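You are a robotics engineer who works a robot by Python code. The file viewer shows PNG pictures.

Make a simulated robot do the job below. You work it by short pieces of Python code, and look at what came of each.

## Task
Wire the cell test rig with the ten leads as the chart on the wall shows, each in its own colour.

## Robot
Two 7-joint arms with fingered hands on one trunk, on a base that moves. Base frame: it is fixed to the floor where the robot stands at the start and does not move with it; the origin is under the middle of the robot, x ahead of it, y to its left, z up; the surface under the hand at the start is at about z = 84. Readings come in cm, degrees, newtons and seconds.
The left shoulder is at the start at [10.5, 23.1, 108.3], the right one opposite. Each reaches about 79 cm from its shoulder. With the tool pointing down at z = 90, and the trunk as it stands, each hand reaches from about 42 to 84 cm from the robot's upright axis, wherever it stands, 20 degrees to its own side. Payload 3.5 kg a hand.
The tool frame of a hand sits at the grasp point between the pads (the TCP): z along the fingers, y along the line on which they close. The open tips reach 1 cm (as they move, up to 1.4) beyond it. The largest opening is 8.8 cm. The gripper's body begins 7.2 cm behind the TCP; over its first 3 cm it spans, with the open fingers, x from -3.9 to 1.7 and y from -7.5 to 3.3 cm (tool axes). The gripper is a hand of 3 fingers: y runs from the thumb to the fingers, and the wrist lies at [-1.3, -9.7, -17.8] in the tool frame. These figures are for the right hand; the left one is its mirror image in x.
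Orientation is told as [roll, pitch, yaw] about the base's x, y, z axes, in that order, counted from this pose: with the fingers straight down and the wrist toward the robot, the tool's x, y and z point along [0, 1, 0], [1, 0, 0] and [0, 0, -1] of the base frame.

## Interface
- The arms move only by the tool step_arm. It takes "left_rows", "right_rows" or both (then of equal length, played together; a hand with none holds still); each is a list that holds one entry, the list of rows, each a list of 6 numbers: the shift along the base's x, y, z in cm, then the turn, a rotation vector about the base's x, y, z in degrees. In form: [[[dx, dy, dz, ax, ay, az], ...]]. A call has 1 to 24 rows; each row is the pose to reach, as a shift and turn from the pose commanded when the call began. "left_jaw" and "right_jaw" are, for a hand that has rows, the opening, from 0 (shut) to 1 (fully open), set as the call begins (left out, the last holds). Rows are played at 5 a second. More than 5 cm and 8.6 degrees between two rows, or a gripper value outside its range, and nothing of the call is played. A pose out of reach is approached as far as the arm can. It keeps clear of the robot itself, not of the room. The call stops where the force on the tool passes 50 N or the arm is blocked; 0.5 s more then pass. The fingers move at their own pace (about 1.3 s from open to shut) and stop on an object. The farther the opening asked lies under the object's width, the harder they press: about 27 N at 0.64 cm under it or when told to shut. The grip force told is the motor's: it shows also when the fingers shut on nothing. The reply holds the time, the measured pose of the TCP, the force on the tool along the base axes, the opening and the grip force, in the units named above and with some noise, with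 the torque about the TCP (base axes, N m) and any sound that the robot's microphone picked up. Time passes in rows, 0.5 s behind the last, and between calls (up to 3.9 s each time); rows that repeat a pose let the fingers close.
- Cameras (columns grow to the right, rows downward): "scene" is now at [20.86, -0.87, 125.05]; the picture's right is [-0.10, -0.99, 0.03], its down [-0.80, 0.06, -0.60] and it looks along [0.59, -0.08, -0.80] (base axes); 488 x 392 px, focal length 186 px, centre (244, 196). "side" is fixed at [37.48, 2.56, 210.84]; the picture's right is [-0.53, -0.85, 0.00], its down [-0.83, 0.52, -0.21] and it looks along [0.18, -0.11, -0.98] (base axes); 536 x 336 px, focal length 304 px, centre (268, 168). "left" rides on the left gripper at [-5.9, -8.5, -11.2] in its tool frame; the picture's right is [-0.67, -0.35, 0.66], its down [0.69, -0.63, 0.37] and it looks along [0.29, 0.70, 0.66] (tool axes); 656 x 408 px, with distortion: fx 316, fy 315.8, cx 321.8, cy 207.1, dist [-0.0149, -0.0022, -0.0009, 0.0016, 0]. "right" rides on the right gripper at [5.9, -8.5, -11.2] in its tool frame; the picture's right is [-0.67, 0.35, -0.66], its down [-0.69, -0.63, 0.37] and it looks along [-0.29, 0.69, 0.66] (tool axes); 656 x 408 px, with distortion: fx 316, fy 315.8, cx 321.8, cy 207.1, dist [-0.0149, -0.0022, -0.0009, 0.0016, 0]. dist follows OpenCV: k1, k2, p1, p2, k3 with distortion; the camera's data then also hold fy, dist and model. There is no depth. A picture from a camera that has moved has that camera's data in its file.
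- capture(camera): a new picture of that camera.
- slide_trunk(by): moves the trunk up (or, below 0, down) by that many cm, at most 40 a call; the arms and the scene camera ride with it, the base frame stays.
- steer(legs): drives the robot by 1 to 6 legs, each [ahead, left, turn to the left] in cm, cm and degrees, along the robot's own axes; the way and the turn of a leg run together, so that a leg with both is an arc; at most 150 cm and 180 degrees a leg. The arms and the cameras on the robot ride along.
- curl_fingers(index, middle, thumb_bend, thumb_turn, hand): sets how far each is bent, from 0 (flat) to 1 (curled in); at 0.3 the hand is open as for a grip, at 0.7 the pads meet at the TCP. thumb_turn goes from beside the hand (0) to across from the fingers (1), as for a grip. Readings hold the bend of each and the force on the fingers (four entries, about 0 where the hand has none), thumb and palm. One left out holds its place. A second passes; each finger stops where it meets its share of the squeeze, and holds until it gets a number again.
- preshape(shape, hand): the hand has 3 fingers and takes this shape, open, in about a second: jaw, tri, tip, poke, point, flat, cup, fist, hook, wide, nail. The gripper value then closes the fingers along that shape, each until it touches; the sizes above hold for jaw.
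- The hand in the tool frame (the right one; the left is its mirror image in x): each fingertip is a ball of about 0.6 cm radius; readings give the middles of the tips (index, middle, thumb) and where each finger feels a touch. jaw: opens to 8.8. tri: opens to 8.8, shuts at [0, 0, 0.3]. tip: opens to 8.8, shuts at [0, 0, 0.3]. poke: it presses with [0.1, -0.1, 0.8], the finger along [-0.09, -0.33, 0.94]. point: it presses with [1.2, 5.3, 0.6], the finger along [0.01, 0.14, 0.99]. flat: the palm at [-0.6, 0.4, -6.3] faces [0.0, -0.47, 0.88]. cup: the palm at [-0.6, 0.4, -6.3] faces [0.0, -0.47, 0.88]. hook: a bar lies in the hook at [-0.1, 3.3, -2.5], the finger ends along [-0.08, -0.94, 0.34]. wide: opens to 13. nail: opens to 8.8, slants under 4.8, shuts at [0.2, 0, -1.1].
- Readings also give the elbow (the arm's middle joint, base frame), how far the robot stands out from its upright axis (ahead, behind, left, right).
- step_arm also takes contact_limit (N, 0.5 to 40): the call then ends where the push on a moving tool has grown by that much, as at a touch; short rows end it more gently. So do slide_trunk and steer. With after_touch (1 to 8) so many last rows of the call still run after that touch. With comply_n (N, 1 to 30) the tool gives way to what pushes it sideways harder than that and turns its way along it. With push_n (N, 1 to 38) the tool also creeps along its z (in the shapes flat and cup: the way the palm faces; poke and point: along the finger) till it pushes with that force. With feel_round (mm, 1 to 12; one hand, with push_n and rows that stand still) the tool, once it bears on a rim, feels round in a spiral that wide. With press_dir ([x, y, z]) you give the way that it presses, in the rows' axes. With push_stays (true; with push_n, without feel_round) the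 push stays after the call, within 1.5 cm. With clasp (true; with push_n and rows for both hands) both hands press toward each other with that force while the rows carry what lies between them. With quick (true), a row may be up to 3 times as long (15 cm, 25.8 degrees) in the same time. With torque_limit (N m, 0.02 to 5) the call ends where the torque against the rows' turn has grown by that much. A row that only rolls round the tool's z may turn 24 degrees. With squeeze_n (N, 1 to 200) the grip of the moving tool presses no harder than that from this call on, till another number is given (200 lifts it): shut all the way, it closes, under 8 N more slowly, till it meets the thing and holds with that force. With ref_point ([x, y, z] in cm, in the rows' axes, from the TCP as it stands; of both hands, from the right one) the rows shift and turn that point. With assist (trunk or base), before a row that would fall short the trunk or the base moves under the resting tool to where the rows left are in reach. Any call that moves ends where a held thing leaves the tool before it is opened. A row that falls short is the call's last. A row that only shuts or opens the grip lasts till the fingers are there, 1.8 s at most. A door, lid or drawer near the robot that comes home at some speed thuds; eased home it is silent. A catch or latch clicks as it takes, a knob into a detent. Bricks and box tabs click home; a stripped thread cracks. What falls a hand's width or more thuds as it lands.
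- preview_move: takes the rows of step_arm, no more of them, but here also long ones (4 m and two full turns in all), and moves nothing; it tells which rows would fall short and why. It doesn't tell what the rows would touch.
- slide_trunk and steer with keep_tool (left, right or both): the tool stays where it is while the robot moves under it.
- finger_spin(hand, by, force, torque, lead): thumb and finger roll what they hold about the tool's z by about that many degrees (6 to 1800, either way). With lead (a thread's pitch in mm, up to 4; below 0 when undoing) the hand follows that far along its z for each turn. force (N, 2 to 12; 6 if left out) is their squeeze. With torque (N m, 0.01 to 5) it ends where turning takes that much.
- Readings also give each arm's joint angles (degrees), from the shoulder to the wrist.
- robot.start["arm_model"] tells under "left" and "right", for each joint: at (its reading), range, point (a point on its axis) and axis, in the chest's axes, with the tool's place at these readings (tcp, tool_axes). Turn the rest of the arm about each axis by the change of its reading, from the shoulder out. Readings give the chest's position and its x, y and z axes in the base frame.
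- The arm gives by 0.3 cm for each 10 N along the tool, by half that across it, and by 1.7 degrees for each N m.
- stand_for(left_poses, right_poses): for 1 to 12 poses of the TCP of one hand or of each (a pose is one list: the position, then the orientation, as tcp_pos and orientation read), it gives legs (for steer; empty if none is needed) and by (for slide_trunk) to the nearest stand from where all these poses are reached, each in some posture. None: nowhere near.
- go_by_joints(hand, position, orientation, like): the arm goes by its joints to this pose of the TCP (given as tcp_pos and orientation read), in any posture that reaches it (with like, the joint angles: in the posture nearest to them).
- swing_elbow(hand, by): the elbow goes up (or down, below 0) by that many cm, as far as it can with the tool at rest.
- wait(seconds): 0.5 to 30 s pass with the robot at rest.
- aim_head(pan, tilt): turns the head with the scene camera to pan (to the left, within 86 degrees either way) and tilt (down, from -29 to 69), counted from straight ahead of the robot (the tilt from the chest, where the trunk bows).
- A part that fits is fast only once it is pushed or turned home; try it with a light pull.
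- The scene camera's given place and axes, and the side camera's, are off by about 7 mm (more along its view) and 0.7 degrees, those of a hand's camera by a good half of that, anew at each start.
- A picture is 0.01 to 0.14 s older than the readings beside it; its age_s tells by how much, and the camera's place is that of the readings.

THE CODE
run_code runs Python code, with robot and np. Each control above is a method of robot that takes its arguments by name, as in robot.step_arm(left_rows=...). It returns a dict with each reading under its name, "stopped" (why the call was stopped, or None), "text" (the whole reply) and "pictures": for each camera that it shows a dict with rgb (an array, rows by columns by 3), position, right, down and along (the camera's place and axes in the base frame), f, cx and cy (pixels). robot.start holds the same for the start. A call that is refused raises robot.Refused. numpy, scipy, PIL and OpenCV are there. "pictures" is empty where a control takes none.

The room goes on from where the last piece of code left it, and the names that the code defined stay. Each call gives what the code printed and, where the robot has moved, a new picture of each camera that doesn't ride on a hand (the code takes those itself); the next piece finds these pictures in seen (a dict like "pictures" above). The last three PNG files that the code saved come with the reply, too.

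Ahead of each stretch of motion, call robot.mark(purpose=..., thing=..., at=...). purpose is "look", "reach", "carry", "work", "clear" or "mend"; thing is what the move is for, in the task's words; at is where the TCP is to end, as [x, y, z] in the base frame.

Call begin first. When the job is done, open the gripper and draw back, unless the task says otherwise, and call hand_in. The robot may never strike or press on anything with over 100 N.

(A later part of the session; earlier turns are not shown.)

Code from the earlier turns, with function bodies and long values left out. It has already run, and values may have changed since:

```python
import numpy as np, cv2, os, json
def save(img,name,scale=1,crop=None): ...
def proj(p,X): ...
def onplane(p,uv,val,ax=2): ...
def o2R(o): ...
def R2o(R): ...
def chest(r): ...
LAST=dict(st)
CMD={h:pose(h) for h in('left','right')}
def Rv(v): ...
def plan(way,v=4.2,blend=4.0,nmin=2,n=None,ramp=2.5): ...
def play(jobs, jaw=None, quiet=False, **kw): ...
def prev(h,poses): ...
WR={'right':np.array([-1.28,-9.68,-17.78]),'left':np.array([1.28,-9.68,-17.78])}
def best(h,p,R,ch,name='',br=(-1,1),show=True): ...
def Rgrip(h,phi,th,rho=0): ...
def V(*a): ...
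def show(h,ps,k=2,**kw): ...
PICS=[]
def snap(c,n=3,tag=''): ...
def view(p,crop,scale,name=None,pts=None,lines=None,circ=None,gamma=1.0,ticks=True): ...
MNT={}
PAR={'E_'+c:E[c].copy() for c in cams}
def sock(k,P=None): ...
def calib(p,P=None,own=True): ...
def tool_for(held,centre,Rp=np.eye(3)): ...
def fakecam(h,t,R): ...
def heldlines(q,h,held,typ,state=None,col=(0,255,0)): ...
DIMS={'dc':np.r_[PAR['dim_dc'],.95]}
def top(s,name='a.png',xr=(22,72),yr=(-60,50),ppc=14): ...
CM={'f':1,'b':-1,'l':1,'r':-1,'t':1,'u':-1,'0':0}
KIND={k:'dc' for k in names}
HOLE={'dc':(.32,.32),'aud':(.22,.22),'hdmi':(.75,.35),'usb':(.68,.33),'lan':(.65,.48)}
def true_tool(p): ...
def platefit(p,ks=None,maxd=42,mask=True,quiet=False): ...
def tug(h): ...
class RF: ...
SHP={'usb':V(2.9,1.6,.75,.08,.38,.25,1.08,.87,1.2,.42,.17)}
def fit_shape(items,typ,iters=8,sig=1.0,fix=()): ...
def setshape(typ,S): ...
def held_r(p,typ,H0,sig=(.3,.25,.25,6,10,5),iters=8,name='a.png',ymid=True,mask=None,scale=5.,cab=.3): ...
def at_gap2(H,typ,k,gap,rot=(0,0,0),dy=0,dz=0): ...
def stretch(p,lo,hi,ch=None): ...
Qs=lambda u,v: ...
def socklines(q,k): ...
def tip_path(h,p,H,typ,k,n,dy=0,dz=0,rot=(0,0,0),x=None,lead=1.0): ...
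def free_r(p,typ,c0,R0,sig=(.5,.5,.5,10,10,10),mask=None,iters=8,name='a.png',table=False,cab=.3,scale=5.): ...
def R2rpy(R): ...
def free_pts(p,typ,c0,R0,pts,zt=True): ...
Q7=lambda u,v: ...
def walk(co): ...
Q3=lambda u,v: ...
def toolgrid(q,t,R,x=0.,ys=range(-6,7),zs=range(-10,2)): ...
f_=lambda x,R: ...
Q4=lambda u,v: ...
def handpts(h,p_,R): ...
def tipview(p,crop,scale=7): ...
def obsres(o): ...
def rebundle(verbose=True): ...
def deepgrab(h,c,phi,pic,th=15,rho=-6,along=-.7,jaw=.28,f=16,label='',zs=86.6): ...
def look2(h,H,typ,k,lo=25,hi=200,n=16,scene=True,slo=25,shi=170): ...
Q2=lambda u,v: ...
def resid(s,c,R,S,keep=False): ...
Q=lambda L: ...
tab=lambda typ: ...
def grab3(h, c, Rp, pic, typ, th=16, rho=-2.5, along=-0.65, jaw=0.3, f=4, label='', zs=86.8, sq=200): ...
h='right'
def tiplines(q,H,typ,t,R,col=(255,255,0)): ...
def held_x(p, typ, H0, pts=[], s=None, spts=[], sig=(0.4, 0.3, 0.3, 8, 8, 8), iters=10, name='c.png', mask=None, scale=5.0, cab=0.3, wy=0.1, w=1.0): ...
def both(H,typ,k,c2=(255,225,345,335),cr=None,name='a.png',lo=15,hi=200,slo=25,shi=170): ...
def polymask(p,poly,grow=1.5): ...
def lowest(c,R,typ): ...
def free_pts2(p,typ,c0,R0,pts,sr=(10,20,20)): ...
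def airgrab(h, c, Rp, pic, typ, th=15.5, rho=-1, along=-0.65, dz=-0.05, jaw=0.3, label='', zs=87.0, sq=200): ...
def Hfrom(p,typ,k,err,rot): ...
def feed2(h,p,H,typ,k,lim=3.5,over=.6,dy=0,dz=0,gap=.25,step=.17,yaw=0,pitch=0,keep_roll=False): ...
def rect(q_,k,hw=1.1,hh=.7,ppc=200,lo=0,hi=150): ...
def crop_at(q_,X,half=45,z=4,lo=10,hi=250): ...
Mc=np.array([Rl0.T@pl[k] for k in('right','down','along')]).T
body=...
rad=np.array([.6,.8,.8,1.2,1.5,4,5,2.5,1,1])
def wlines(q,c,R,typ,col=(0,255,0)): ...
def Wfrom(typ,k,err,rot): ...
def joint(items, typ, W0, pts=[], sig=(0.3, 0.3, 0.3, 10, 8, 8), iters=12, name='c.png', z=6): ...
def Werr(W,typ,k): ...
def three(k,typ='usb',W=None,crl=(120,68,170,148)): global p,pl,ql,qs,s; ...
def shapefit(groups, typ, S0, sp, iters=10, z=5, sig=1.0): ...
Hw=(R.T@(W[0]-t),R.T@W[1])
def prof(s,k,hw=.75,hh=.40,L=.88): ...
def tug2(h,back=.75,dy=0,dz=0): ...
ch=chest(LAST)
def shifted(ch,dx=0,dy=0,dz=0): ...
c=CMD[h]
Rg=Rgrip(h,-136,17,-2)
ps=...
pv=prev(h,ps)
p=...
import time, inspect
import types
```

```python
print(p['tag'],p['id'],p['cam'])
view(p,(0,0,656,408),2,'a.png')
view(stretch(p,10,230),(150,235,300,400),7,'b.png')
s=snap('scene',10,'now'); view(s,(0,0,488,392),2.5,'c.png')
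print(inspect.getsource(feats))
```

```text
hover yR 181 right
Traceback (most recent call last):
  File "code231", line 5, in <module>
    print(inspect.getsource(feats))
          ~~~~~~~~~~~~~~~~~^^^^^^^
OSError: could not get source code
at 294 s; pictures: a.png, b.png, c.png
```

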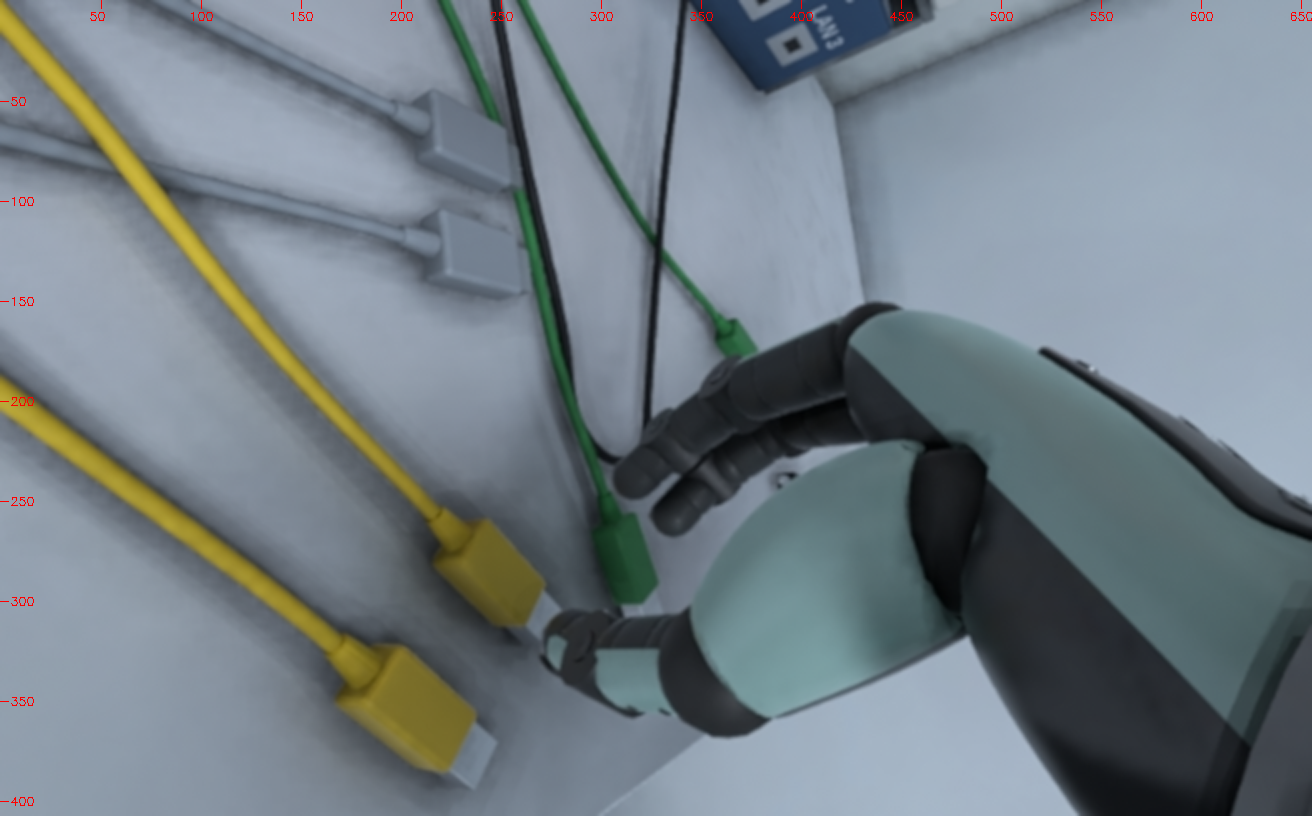

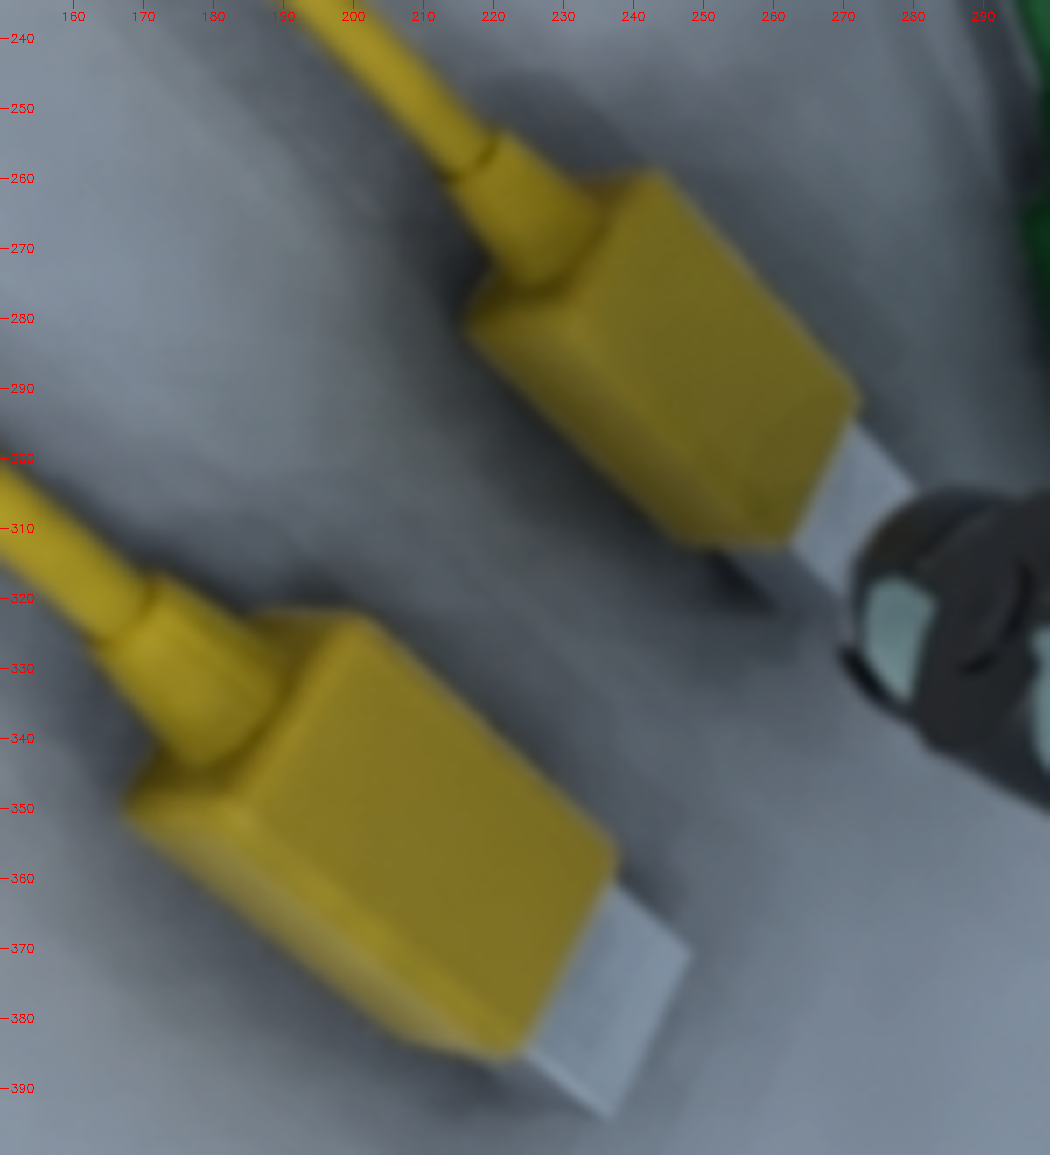

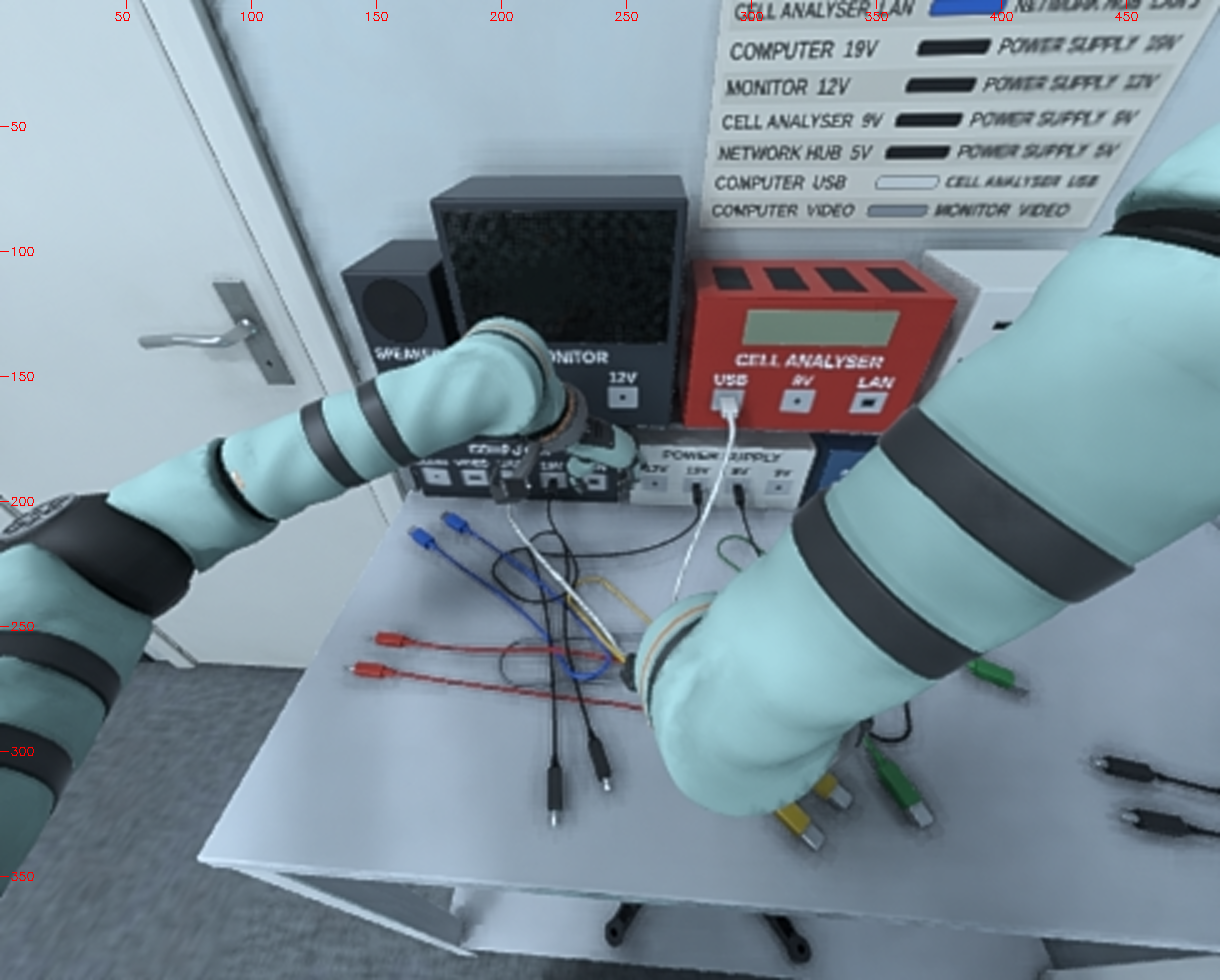

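```python
setshape('lan',(3.0,1.5,1.2,.17,.46,.27,1.1,1.1,1.17,.8,.24))
q=calib(p); zt=PAR['zt'][0]; print(zt, CM)
def init(a,b,z):
    A=onplane(q,np.array(a,float),z); B=onplane(q,np.array(b,float),z); A=np.ravel(A);B=np.ravel(B); c=(A+B)/2; d=B-A; return V(c[0],c[1],np.degrees(np.arctan2(d[1],d[0]))),np.linalg.norm(d)
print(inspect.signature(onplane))
iL,l1=init((193,336),(231,372),zt+1.2); iR,l2=init((237,270),(267,302),zt+1.2); print(iL,l1,iR,l2)
mT=polymask(p,[(269,322),(274,310),(282,303),(300,303),(310,345),(280,345),(268,332)],2.5)
x=fit_shape([(p,iL),(p,iR,mT)],'lan',iters=12)
```

```text
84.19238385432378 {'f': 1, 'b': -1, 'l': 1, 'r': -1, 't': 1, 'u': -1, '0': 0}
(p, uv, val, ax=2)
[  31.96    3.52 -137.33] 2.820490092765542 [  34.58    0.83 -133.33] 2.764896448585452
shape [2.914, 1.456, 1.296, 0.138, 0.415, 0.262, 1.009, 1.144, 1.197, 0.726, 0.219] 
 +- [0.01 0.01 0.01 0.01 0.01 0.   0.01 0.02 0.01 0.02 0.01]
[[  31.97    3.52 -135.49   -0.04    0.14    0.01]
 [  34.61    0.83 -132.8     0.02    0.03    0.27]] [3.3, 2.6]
at 294 s; pictures: a.png
```

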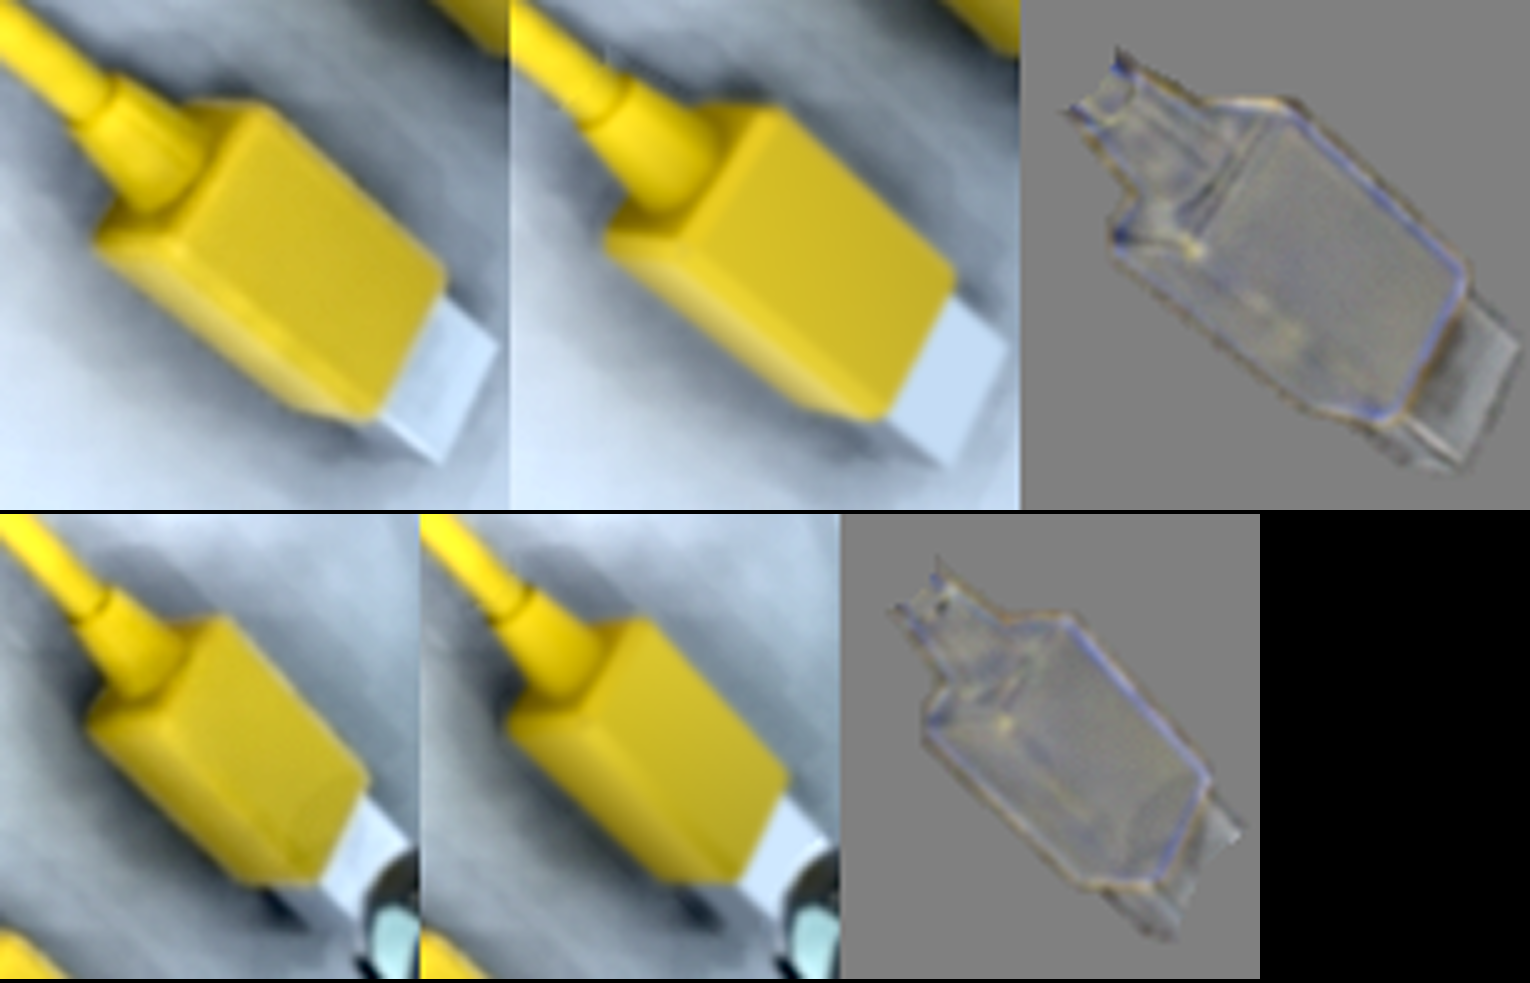

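```python
setshape('lan',(2.92,1.46,1.30,.14,.415,.262,1.01,1.14,1.19,.76,.22))
WyR=(V(x[17],x[18],PAR['zt'][0]+.65),Rv([0,0,x[19]])); WyL=(V(x[11],x[12],PAR['zt'][0]+.65),Rv([0,0,x[13]])); pH=p
print([(i['id'],i['cam'],i['tag']) for i in PICS[-14:]])
```

```text
[(169, 'left', 'watch anU'), (170, 'right', 'near anU'), (171, 'scene', 'near anU'), (172, 'left', 'watch anU'), (173, 'right', 'near anU'), (174, 'scene', 'near anU'), (175, 'left', 'watch anU'), (176, 'right', 'near anU'), (177, 'scene', 'near anU'), (178, 'left', 'watch anU'), (179, 'right', 'near anU'), (180, 'scene', 'near anU'), (181, 'right', 'hover yR'), (182, 'scene', 'now')]
at 294 s; pictures: none, as the robot has not moved
```

```python
top(PICS[180],'a.png',xr=(24,70),yr=(-40,48),ppc=16)
h='right'; typ='lan'
phi=-132.8; Rg=Rgrip(h,phi,16,-2); c,Rp=WyR
g=c+Rp@V(-.65,0,.1)-Rg@V(0,-.08,.32); Hy=(Rg.T@(c-g),Rg.T@Rp); print(g,Hy[0])
def via(H,x,y,z,phi,pit=0): return tool_for(H,V(x,y,z),Rv([0,0,phi])@Rv([0,pit,0]))
for k in('h2','h1'):
    e=at_gap2(Hy,typ,k,.5); print(k,e[0],(e[0]+e[1]@WR[h])); best(h,*e,chest(LAST),k)
print(LAST['right_joint angles'],LAST['left_joint angles'],chest(LAST)[0])
way=[(g,Rg),via(Hy,36,-.5,86.3,-128),via(Hy,42,-6,86.5,-100),via(Hy,50,-9,86.6,-65),via(Hy,56,-13,87.3,-30),via(Hy,60.5,-20,88.04,0),at_gap2(Hy,typ,'h2',.5)]
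ps=plan(way,blend=3); show(h,ps,2)
```

```text
[35.17  1.32 85.25] [-0.6  -0.08  0.6 ]
h2 [ 62.39 -20.79  88.45] [ 58.72 -31.08 105.55]
h2 r | m40 [60, 50, -1, 62, 124, -122, -46] el[32, -27, 96] J7 -105..-26 | m61 [91, 75, -85, 63, -57, 77, 56] el[30, -31, 110] J7 10..61
h1 [ 62.39 -15.4   88.45] [ 58.72 -25.68 105.55]
h1 r | m44 [59, 46, -2, 70, 120, -118, -40] el[32, -26, 94] J7 -104..-36 | m69 [84, 73, -71, 71, -68, 73, 70] el[31, -31, 108] J7 43..72
[152.6, 30.1, -124.5, 134.4, 132.3, -86.1, 173.1] [86.1, 46.5, -54.2, 93.9, 93.8, -75.3, 0.0] [  4.78  14.95 106.71]
[36.8 -0.2 86.7] [ 150.   29. -130.  136.  115.  -79.  171.] 0.1 el [ 32.  -4. 129.] wr [ 31.   9. 104.]
[40.  -3.2 86.8] [ 130.   52. -118.  142.  102. -105.  165.] 0.0 el [ 36. -18. 122.] wr [ 32.   4. 104.]
[43.2 -5.7 86.9] [ 108.   69.  -98.  143.   88. -112.  139.] 0.2 el [ 33. -28. 115.] wr [ 33.  -1. 104.]
[46.5 -7.  87. ] [ 90.  79. -80. 140.  74. -97. 105.] 0.0 el [ 29. -32. 111.] wr [ 36.  -5. 104.]
[49.9 -8.4 87. ] [ 79.  84. -70. 133.  68. -75.  72.] 0.0 el [ 26. -35. 110.] wr [ 39. -10. 104.]
[ 52.4 -10.3  87.3] [ 74.  88. -64. 125.  75. -55.  37.] 0.0 el [ 24. -36. 110.] wr [ 42. -14. 104.]
[ 54.9 -12.2  87.6] [ 71.  88. -61. 113.  99. -46.  -5.] 0.0 el [ 24. -36. 109.] wr [ 46. -19. 105.]
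[ 57.2 -15.6  88. ] [ 60.  82. -44.  97. 125. -61. -39.] 0.0 el [ 24. -36. 105.] wr [ 51. -24. 105.]
[ 59.5 -19.5  88.4] [ 55.  65. -19.  76. 133. -98. -50.] 0.0 el [ 28. -32.  99.] wr [ 55. -30. 105.]
[ 62.4 -20.8  88.5] [  61.   55.  -11.   62.  129. -113.  -50.] 0.0 el [ 31. -29.  98.] wr [ 59. -31. 106.]
20 rows; max step 3.62 7.83 7.83
at 294 s; pictures: a.png
```

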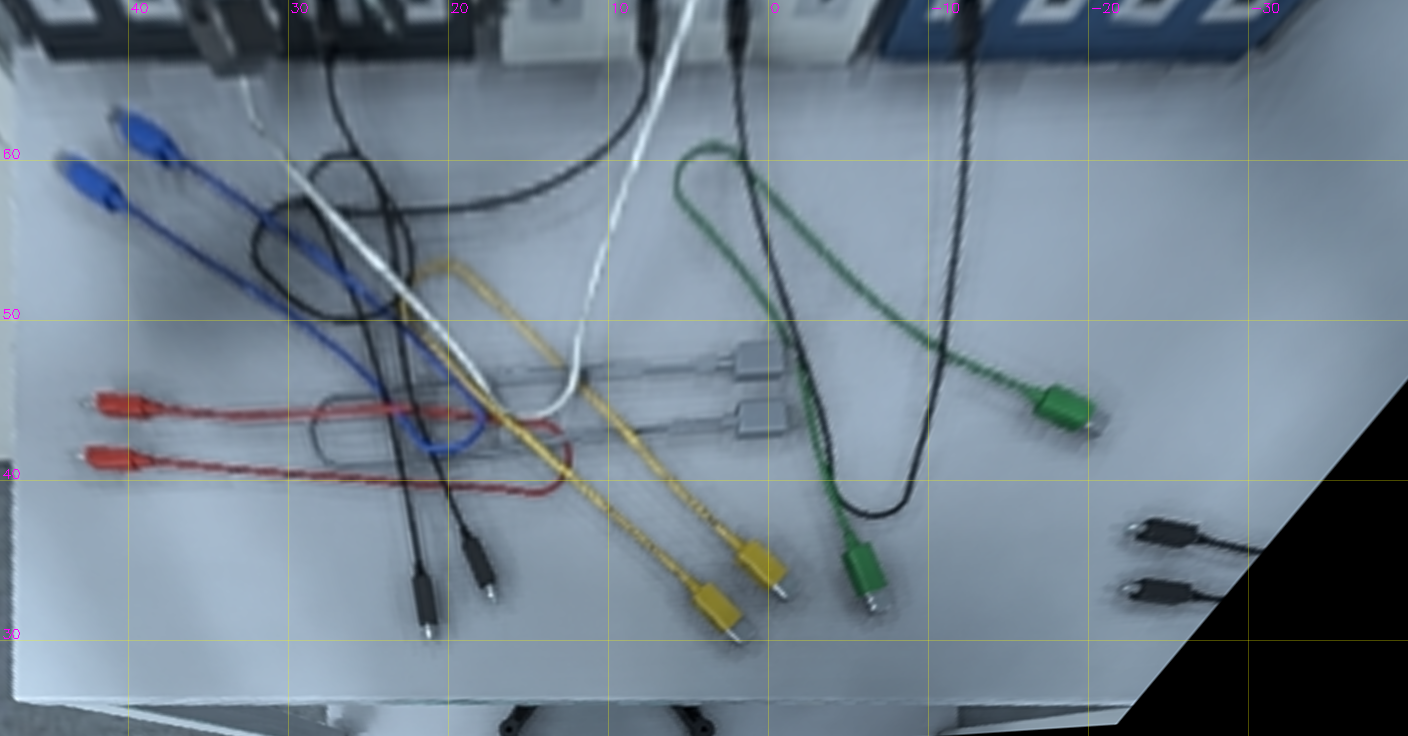

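```python
p,Hy=grab3(h,*WyR,pH,'lan',th=16,rho=-2,along=-.65,jaw=.34,label='yellow lead, right plug',sq=16)
if p is not None:
    H1=held_r(p,'lan',Hy,name='a.png'); view(stretch(p,10,220),(240,200,380,360),6,'b.png',lines=heldlines(calib(p,own=False),h,H1,'lan',p['state']))
    t,R=true_tool(p); print('world',t+R@H1[0],R2rpy(R@H1[1]))
```

```text
right tcp [35.25, 1.35, 85.06] [-16.3, -2.0, -42.5] F [-0.1, -0.5, 1.4] M [-0.04, -0.01, 0.0] w 3.03 g 0.1 ff [1.0, 0.0, 0.0, 0.1, 0.5, 0.0]
   q [153.3, 19.5, -131.4, 134.2, 121.7, -71.1, 172.4] elbow [30.65, 0.68, 129.21] tips [[0.52, 2.13, 0.31], [-0.91, 2.12, 0.19], [-0.1, -2.21, 0.21]]
   stopped: stopped in row 10 (right hand): the force on the tool changed by as much as was asked; the commanded pose now lies on the row's line, as far along as the tool got | clock: 296.8 | right joints allow a turn about the tool's z of: [20.0, -30.0] | stopped in row 10 (right hand): the force on the tool changed by as much as was asked; the commanded pose now lies on the row's line, as far along as the tool got
tips z [84.69 85.21 84.81]
right tcp [35.24, 1.39, 85.1] [-16.4, -2.0, -42.5] F [0.5, 0.0, 1.0] M [-0.01, -0.02, 0.03] w 0.99 g 10.9 ff [10.2, 5.4, 0.1, 0.1, 15.7, 0.1]
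   q [153.4, 19.5, -131.3, 134.1, 121.8, -71.2, 172.4] elbow [30.78, 0.98, 129.45] tips [[0.45, 1.0, 0.23], [-0.95, 1.05, 0.33], [-0.01, -1.18, 0.21]]
   stopped: None | clock: 298.5 | right joints allow a turn about the tool's z of: [20.0, -30.0]
tips z [84.79 85.09 84.86] [[0.54, 0.7, 0.25], [-1.01, 0.59, 0.32], [0.07, -0.82, 0.15]]
tips in plug [[-1.21, 1.09, -0.05], [0.16, 1.13, 0.25], [-0.76, -1.09, 0.02]]
thumb shift [2 0] 0.91
held change [-0.16 -0.14 -0.1  -1.15  7.77  4.02] +- [0.04 0.04 0.04 1.87 0.88 0.77] tip sd [0.06 0.06] rms 3.6
  tips in plug [[-0.96, 1.3, -0.07], [0.36, 1.24, 0.41], [-0.68, -0.91, 0.01]] touch [[-1.05, 1.0, -0.14], [0.38, 0.78, 0.42], [-0.75, -0.55, 0.05]]
world [34.62  1.04 84.75] [  -0.88    7.8  -128.83]
at 299 s; pictures: scene, side, a.png, b.png
```

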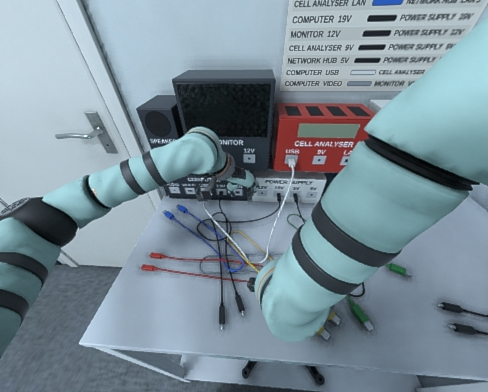

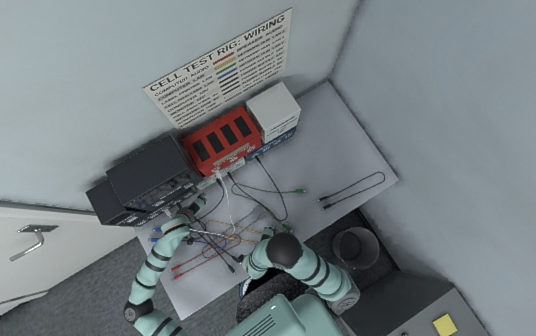

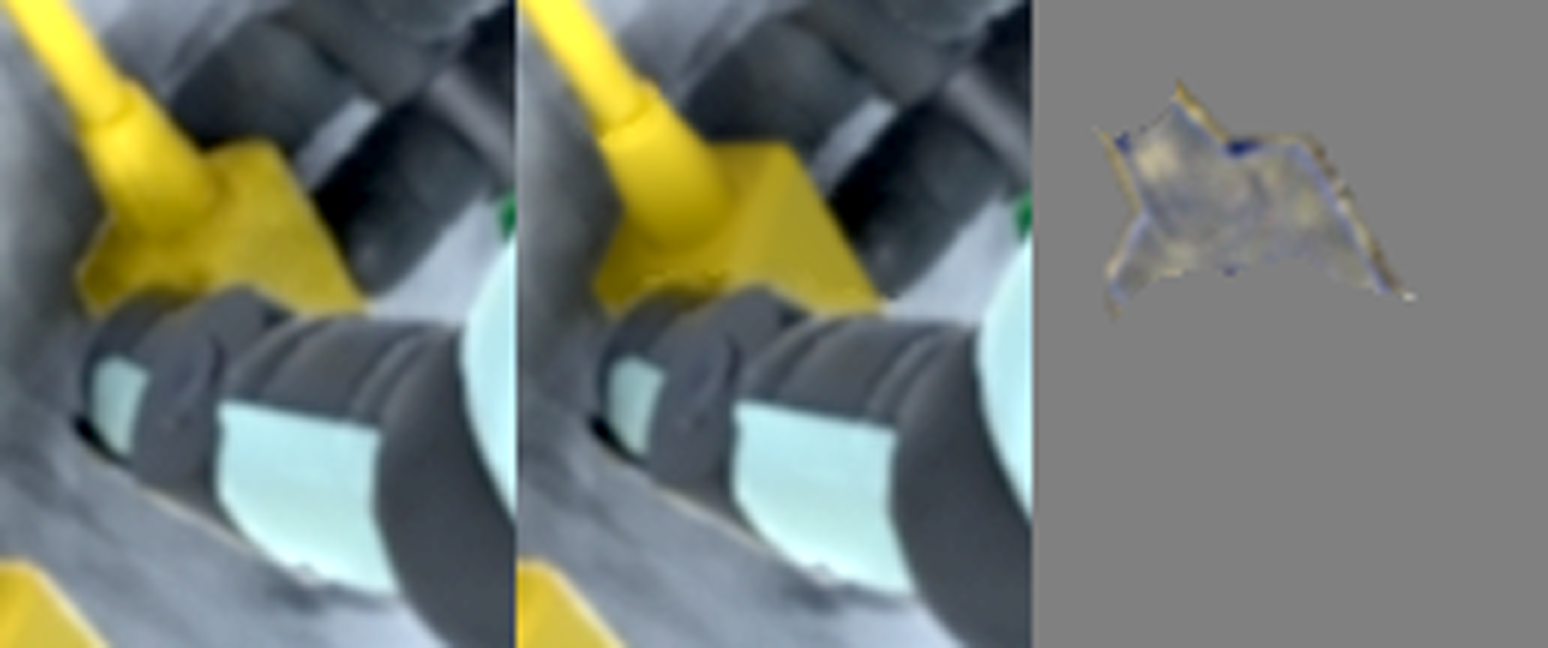

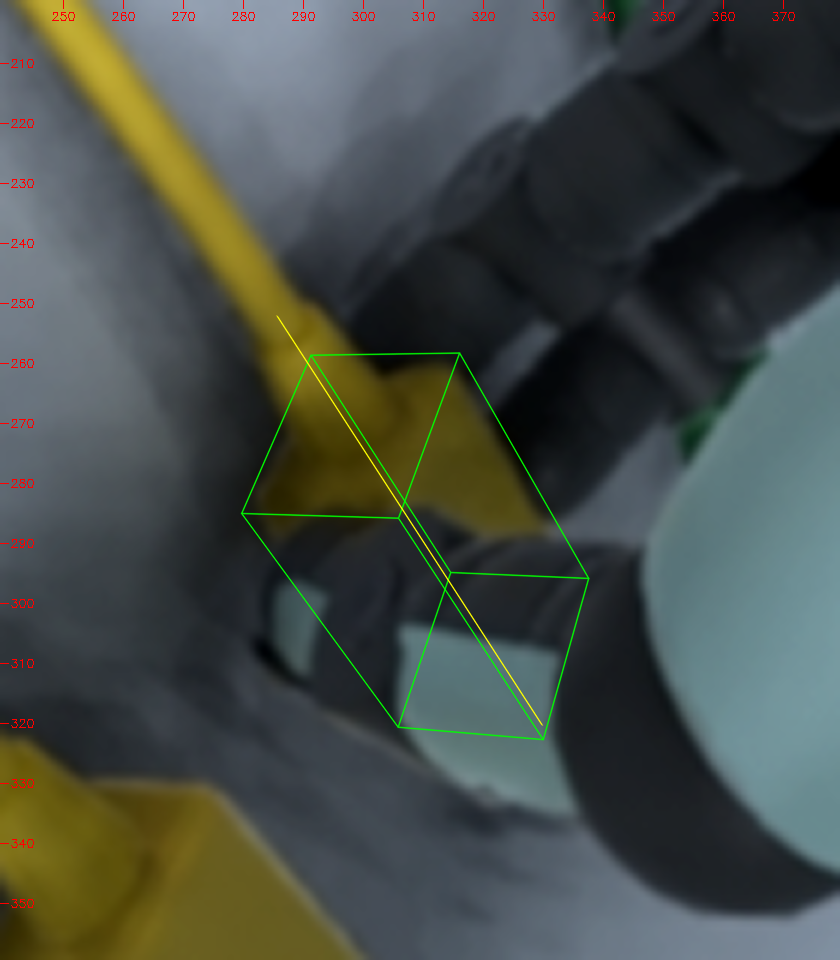

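```python
H2=held_r(p,'lan',Hy,sig=(.2,.15,.05,2,.5,1),name='a.png')
t,R=true_tool(p); print('world',t+R@H2[0],R2rpy(R@H2[1]))
print([(i['id'],i['state'].get('right_gripper_opening',None) or [v for k,v in i['state'].items() if 'right' in k and 'open' in k]) for i in PICS[160:] if i['cam']=='right'])
H3=held_r(p,'lan',Hy,sig=(.2,.15,.1,3,5,1),name='b.png'); print('world',t+R@H3[0],R2rpy(R@H3[1]))
view(stretch(p,10,130),(265,235,345,305),14,'c.png',lines=heldlines(calib(p,own=False),h,Hy,'lan',p['state']))
```

```text
thumb shift [2 0] 0.91
held change [-0.07 -0.18 -0.04  0.85  0.63 -2.25] +- [0.03 0.03 0.03 1.33 0.42 0.47] tip sd [0.04 0.03] rms 3.6
  tips in plug [[-1.19, 1.22, -0.05], [0.17, 1.32, 0.27], [-0.66, -0.94, 0.06]] touch [[-1.26, 0.92, -0.1], [0.25, 0.87, 0.28], [-0.77, -0.59, 0.1]]
world [34.53  1.   84.81] [   0.84    0.65 -135.05]
[(160, []), (161, []), (162, []), (164, []), (167, []), (170, []), (173, []), (176, []), (179, []), (181, []), (183, [])]
thumb shift [2 0] 0.91
held change [-0.08 -0.14 -0.09 -1.32  4.04  0.46] +- [0.03 0.03 0.03 1.47 0.75 0.67] tip sd [0.05 0.05] rms 3.6
  tips in plug [[-1.12, 1.23, -0.01], [0.23, 1.26, 0.39], [-0.69, -0.95, 0.04]] touch [[-1.2, 0.94, -0.08], [0.28, 0.8, 0.39], [-0.79, -0.59, 0.09]]
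world [34.57  0.98 84.75] [  -1.3     4.05 -132.39]
at 299 s; pictures: a.png, b.png, c.png
```

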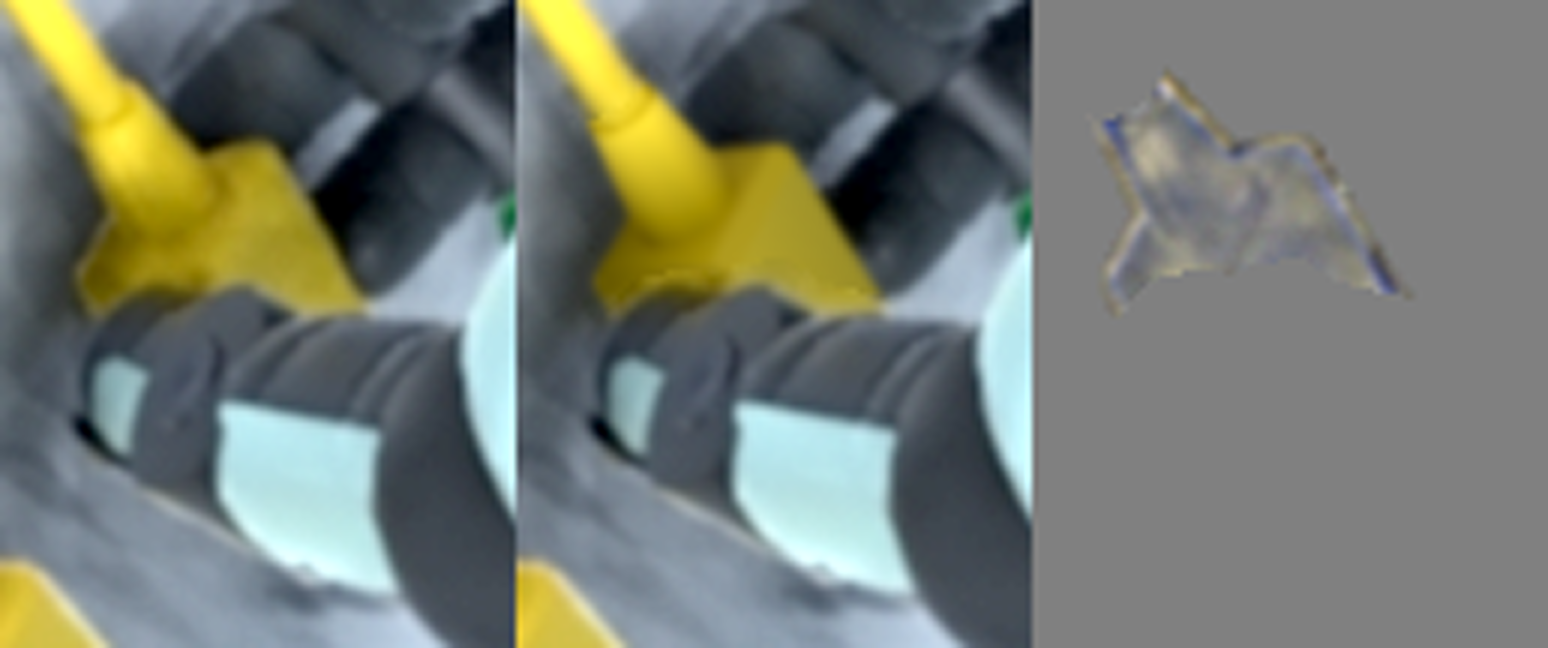

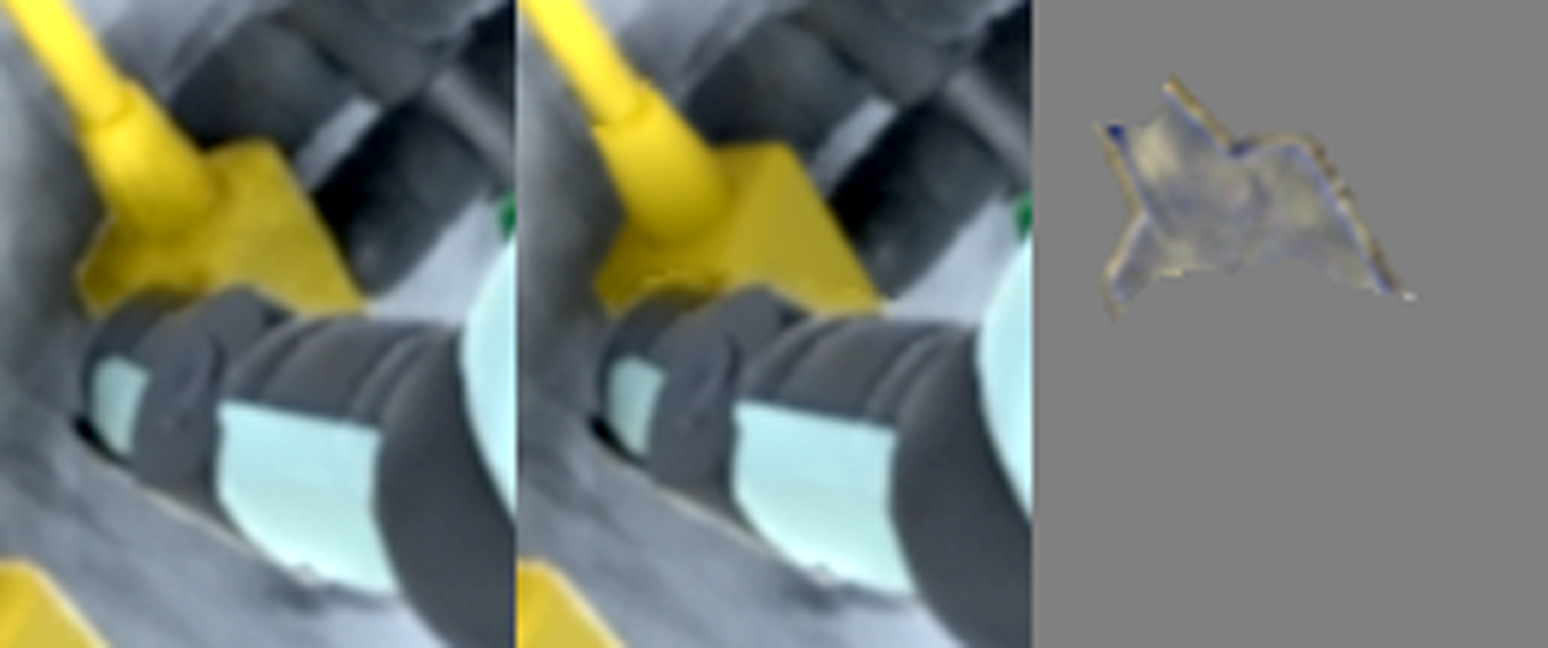

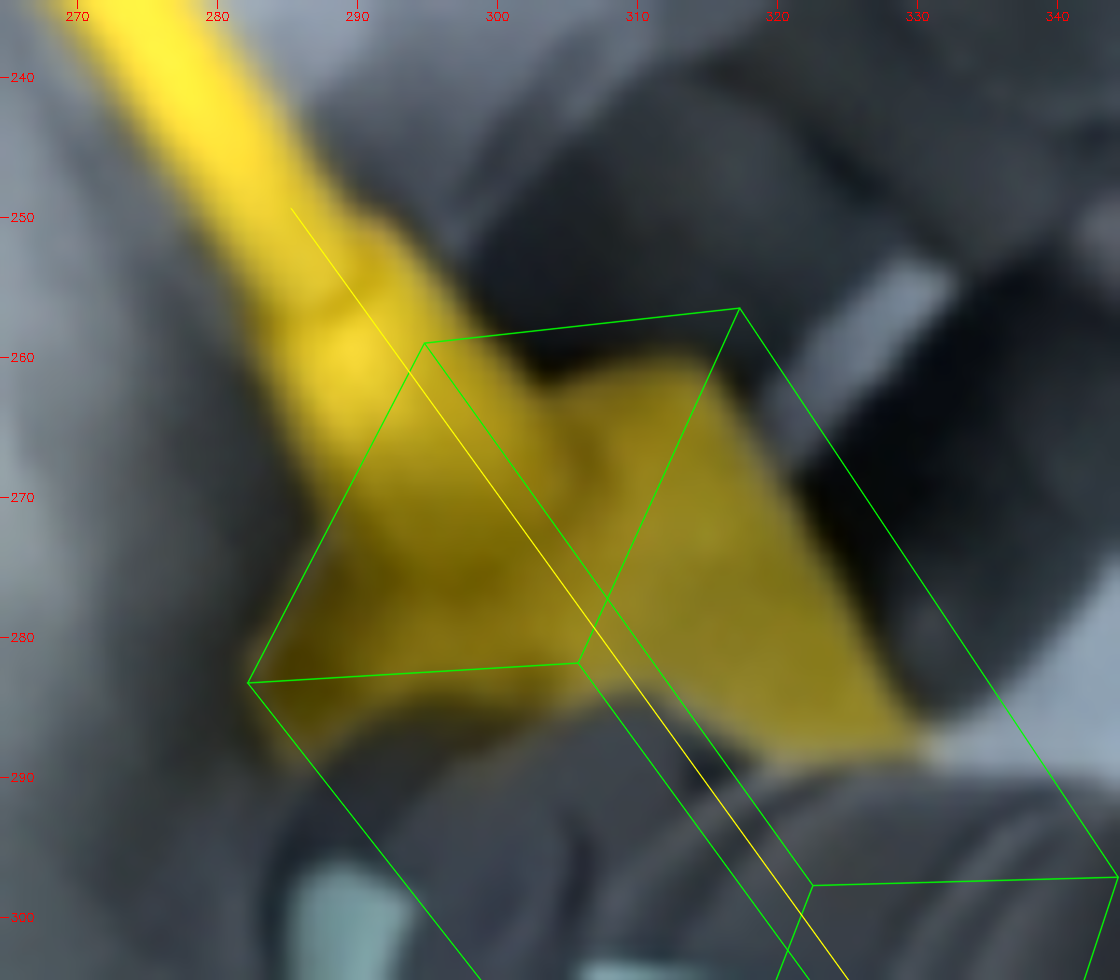

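```python
pl=snap('left',12,'watch idle'); platefit(pl,maxd=60); ql=calib(pl); print(ql['position'])
for k in('h1','h2','h3','p9','an9','anL','prL','cL'): print(k,proj(ql,sock(k))[0].round(),np.linalg.norm(sock(k)-ql['position']).round())
view(pl,(0,0,656,408),2,'a.png',lines=sum([socklines(ql,k)[:4] for k in('h1','h2','h3')],[]))
```

```text
true-reading [ 0.02 -0.01  0.  ] rot [ 0.22  0.07 -0.06] {'anU': (18, 0.55), 'an9': (18, 0.41), 'anL': (17, 0.33), 'c19': (8, 0.71), 'cL': (11, 0.38), 'p12': (3, 0.4), 'p19': (15, 0.07), 'p5': (17, 0.18), 'p9': (19, 0.1), 'h5': (18, 0.39), 'h1': (17, 0.31), 'h2': (20, 0.29)}
[ 49.86  25.69 101.29]
h1 [255.  33.] 46.0
h2 [248.  14.] 51.0
h3 [241.  -3.] 56.0
p9 [278.  97.] 35.0
an9 [141.  69.] 32.0
anL [142.  25.] 38.0
prL [144. -29.] 51.0
cL [362. 319.] 22.0
at 299 s; pictures: a.png
```

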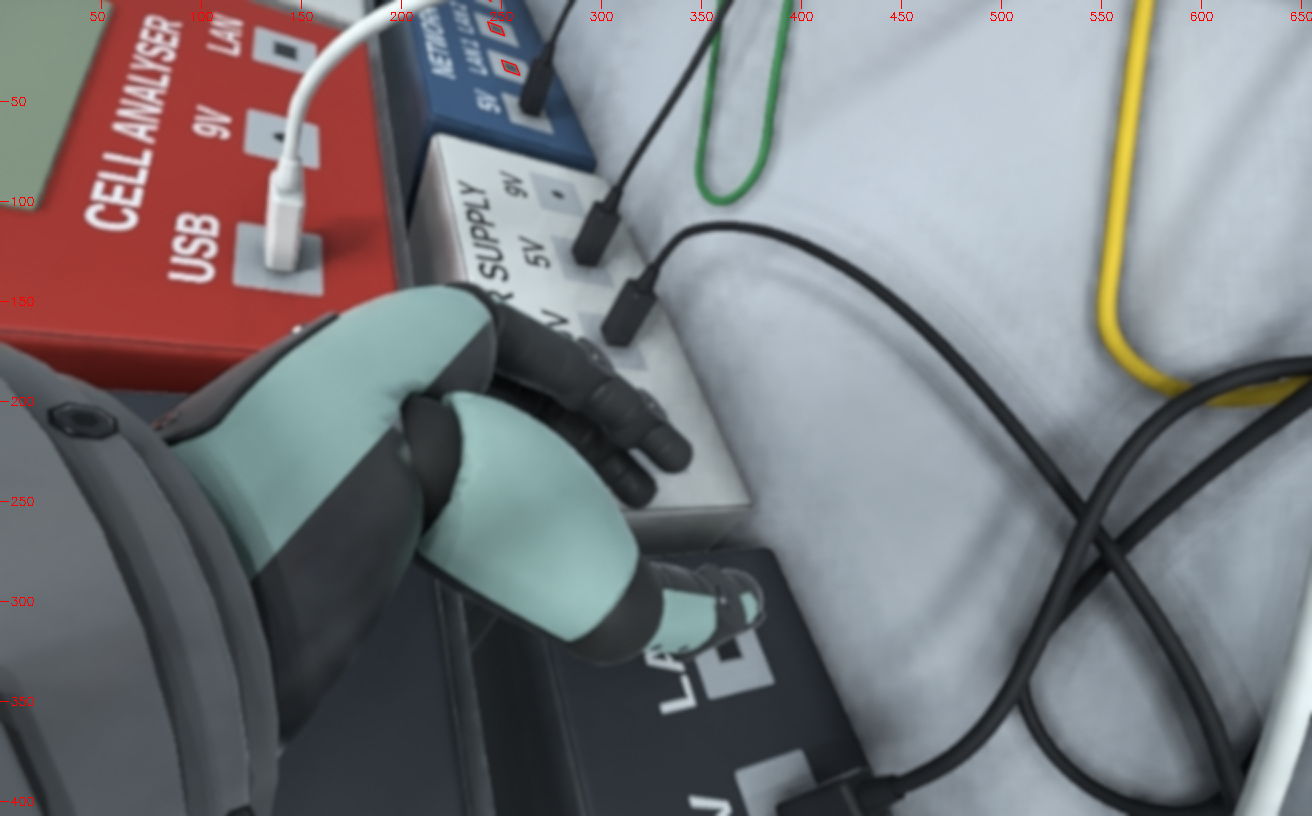

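```python
for i in(170,173,176,179):
    st_=PICS[i]['state']; print(i,((np.array(st_['right_fingertips'])-Hw[0])@Hw[1]).round(2).tolist(),[None if not len(t_) else ((np.array(t_)-Hw[0])@Hw[1]).round(2).tolist() for t_ in st_['right_touch']])
print([k for k in LAST if 'right' in k])
hl='left'; print(CMD[hl][0],R2o(CMD[hl][1]))
for dp,w in(((0,0,0),(-14,0,0)),((0,-4,1),(-14,0,0)),((-1,-5,3),(-14,0,0)),((-1,-5,1),(-10,0,-8)),((-2,-5,0),(0,0,-14))):
    t_=CMD[hl][0]+V(*dp); R_=Rv(w)@CMD[hl][1]; q_=fakecam(hl,t_,R_)
    print(dp,w,q_['position'].round(1),'wrist',(t_+R_@WR[hl]).round(1),[(k,proj(q_,sock(k)+V(-2,0,0))[0].round().astype(int).tolist()) for k in('h1','h2','h3','p9','an9','anL','prL')])
print(body.shape,rad)
```

```text
170 [[-1.32, 1.13, 0.23], [0.23, 1.06, 0.67], [-0.75, -1.15, 0.18]] [[-1.3, 0.87, 0.12], [0.17, 0.77, 0.46], [-0.76, -0.72, 0.24]]
173 [[-1.31, 1.25, 0.03], [0.23, 0.93, 0.65], [-0.83, -1.03, 0.11]] [[-1.25, 0.99, 0.07], [0.41, 0.85, 0.3], [-0.91, -0.75, 0.15]]
176 [[-1.33, 1.22, 0.07], [0.24, 1.04, 0.64], [-1.07, -0.87, 0.09]] [[-1.38, 1.0, 0.19], [0.4, 0.85, 0.37], [-1.04, -0.64, 0.24]]
179 [[-1.33, 1.22, 0.07], [0.24, 1.04, 0.64], [-0.98, -0.95, 0.22]] [[-1.44, 1.02, 0.14], [0.45, 0.88, 0.2], [-1.0, -0.61, 0.21]]
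['right_tcp_pos', 'right_orientation', 'right_wrist_force', 'right_mean force', 'right_moment', 'right_gripper_width', 'right_gripper_force', 'right_shape', 'right_bend', 'right_finger forces', 'right_fingertips', 'right_touch', 'right_joint angles', 'right_elbow', "right joints allow a turn about the tool's z of"]
[61.4 19.8 92.2] [ 23.   3. -77.]
(0, 0, 0) (-14, 0, 0) [50.  27.8 99.7] wrist [ 53.8  31.  107.3] [('h1', [325, 45]), ('h2', [322, 29]), ('h3', [319, 16]), ('p9', [337, 100]), ('an9', [214, 54]), ('anL', [224, 22]), ('prL', [236, -16])]
(0, -4, 1) (-14, 0, 0) [ 50.   23.8 100.7] wrist [ 53.8  27.  108.3] [('h1', [335, 62]), ('h2', [331, 44]), ('h3', [327, 29]), ('p9', [350, 125]), ('an9', [220, 81]), ('anL', [230, 42]), ('prL', [241, -3])]
(-1, -5, 3) (-14, 0, 0) [ 49.   22.8 102.7] wrist [ 52.8  26.  110.3] [('h1', [346, 79]), ('h2', [341, 60]), ('h3', [336, 44]), ('p9', [364, 145]), ('an9', [240, 106]), ('anL', [246, 65]), ('prL', [254, 15])]
(-1, -5, 1) (-10, 0, -8) [ 50.   23.7 101.1] wrist [ 54.1  25.9 108.9] [('h1', [305, 97]), ('h2', [299, 80]), ('h3', [293, 67]), ('p9', [327, 155]), ('an9', [195, 125]), ('anL', [201, 87]), ('prL', [208, 44])]
(-2, -5, 0) (0, 0, -14) [ 49.8  23.3 101.4] wrist [ 53.8  23.7 109.6] [('h1', [250, 112]), ('h2', [241, 96]), ('h3', [233, 83]), ('p9', [282, 168]), ('an9', [140, 157]), ('anL', [140, 116]), ('prL', [140, 70])]
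(10, 3) [0.6 0.8 0.8 1.2 1.5 4.  5.  2.5 1.  1. ]
at 299 s; pictures: none, as the robot has not moved
```

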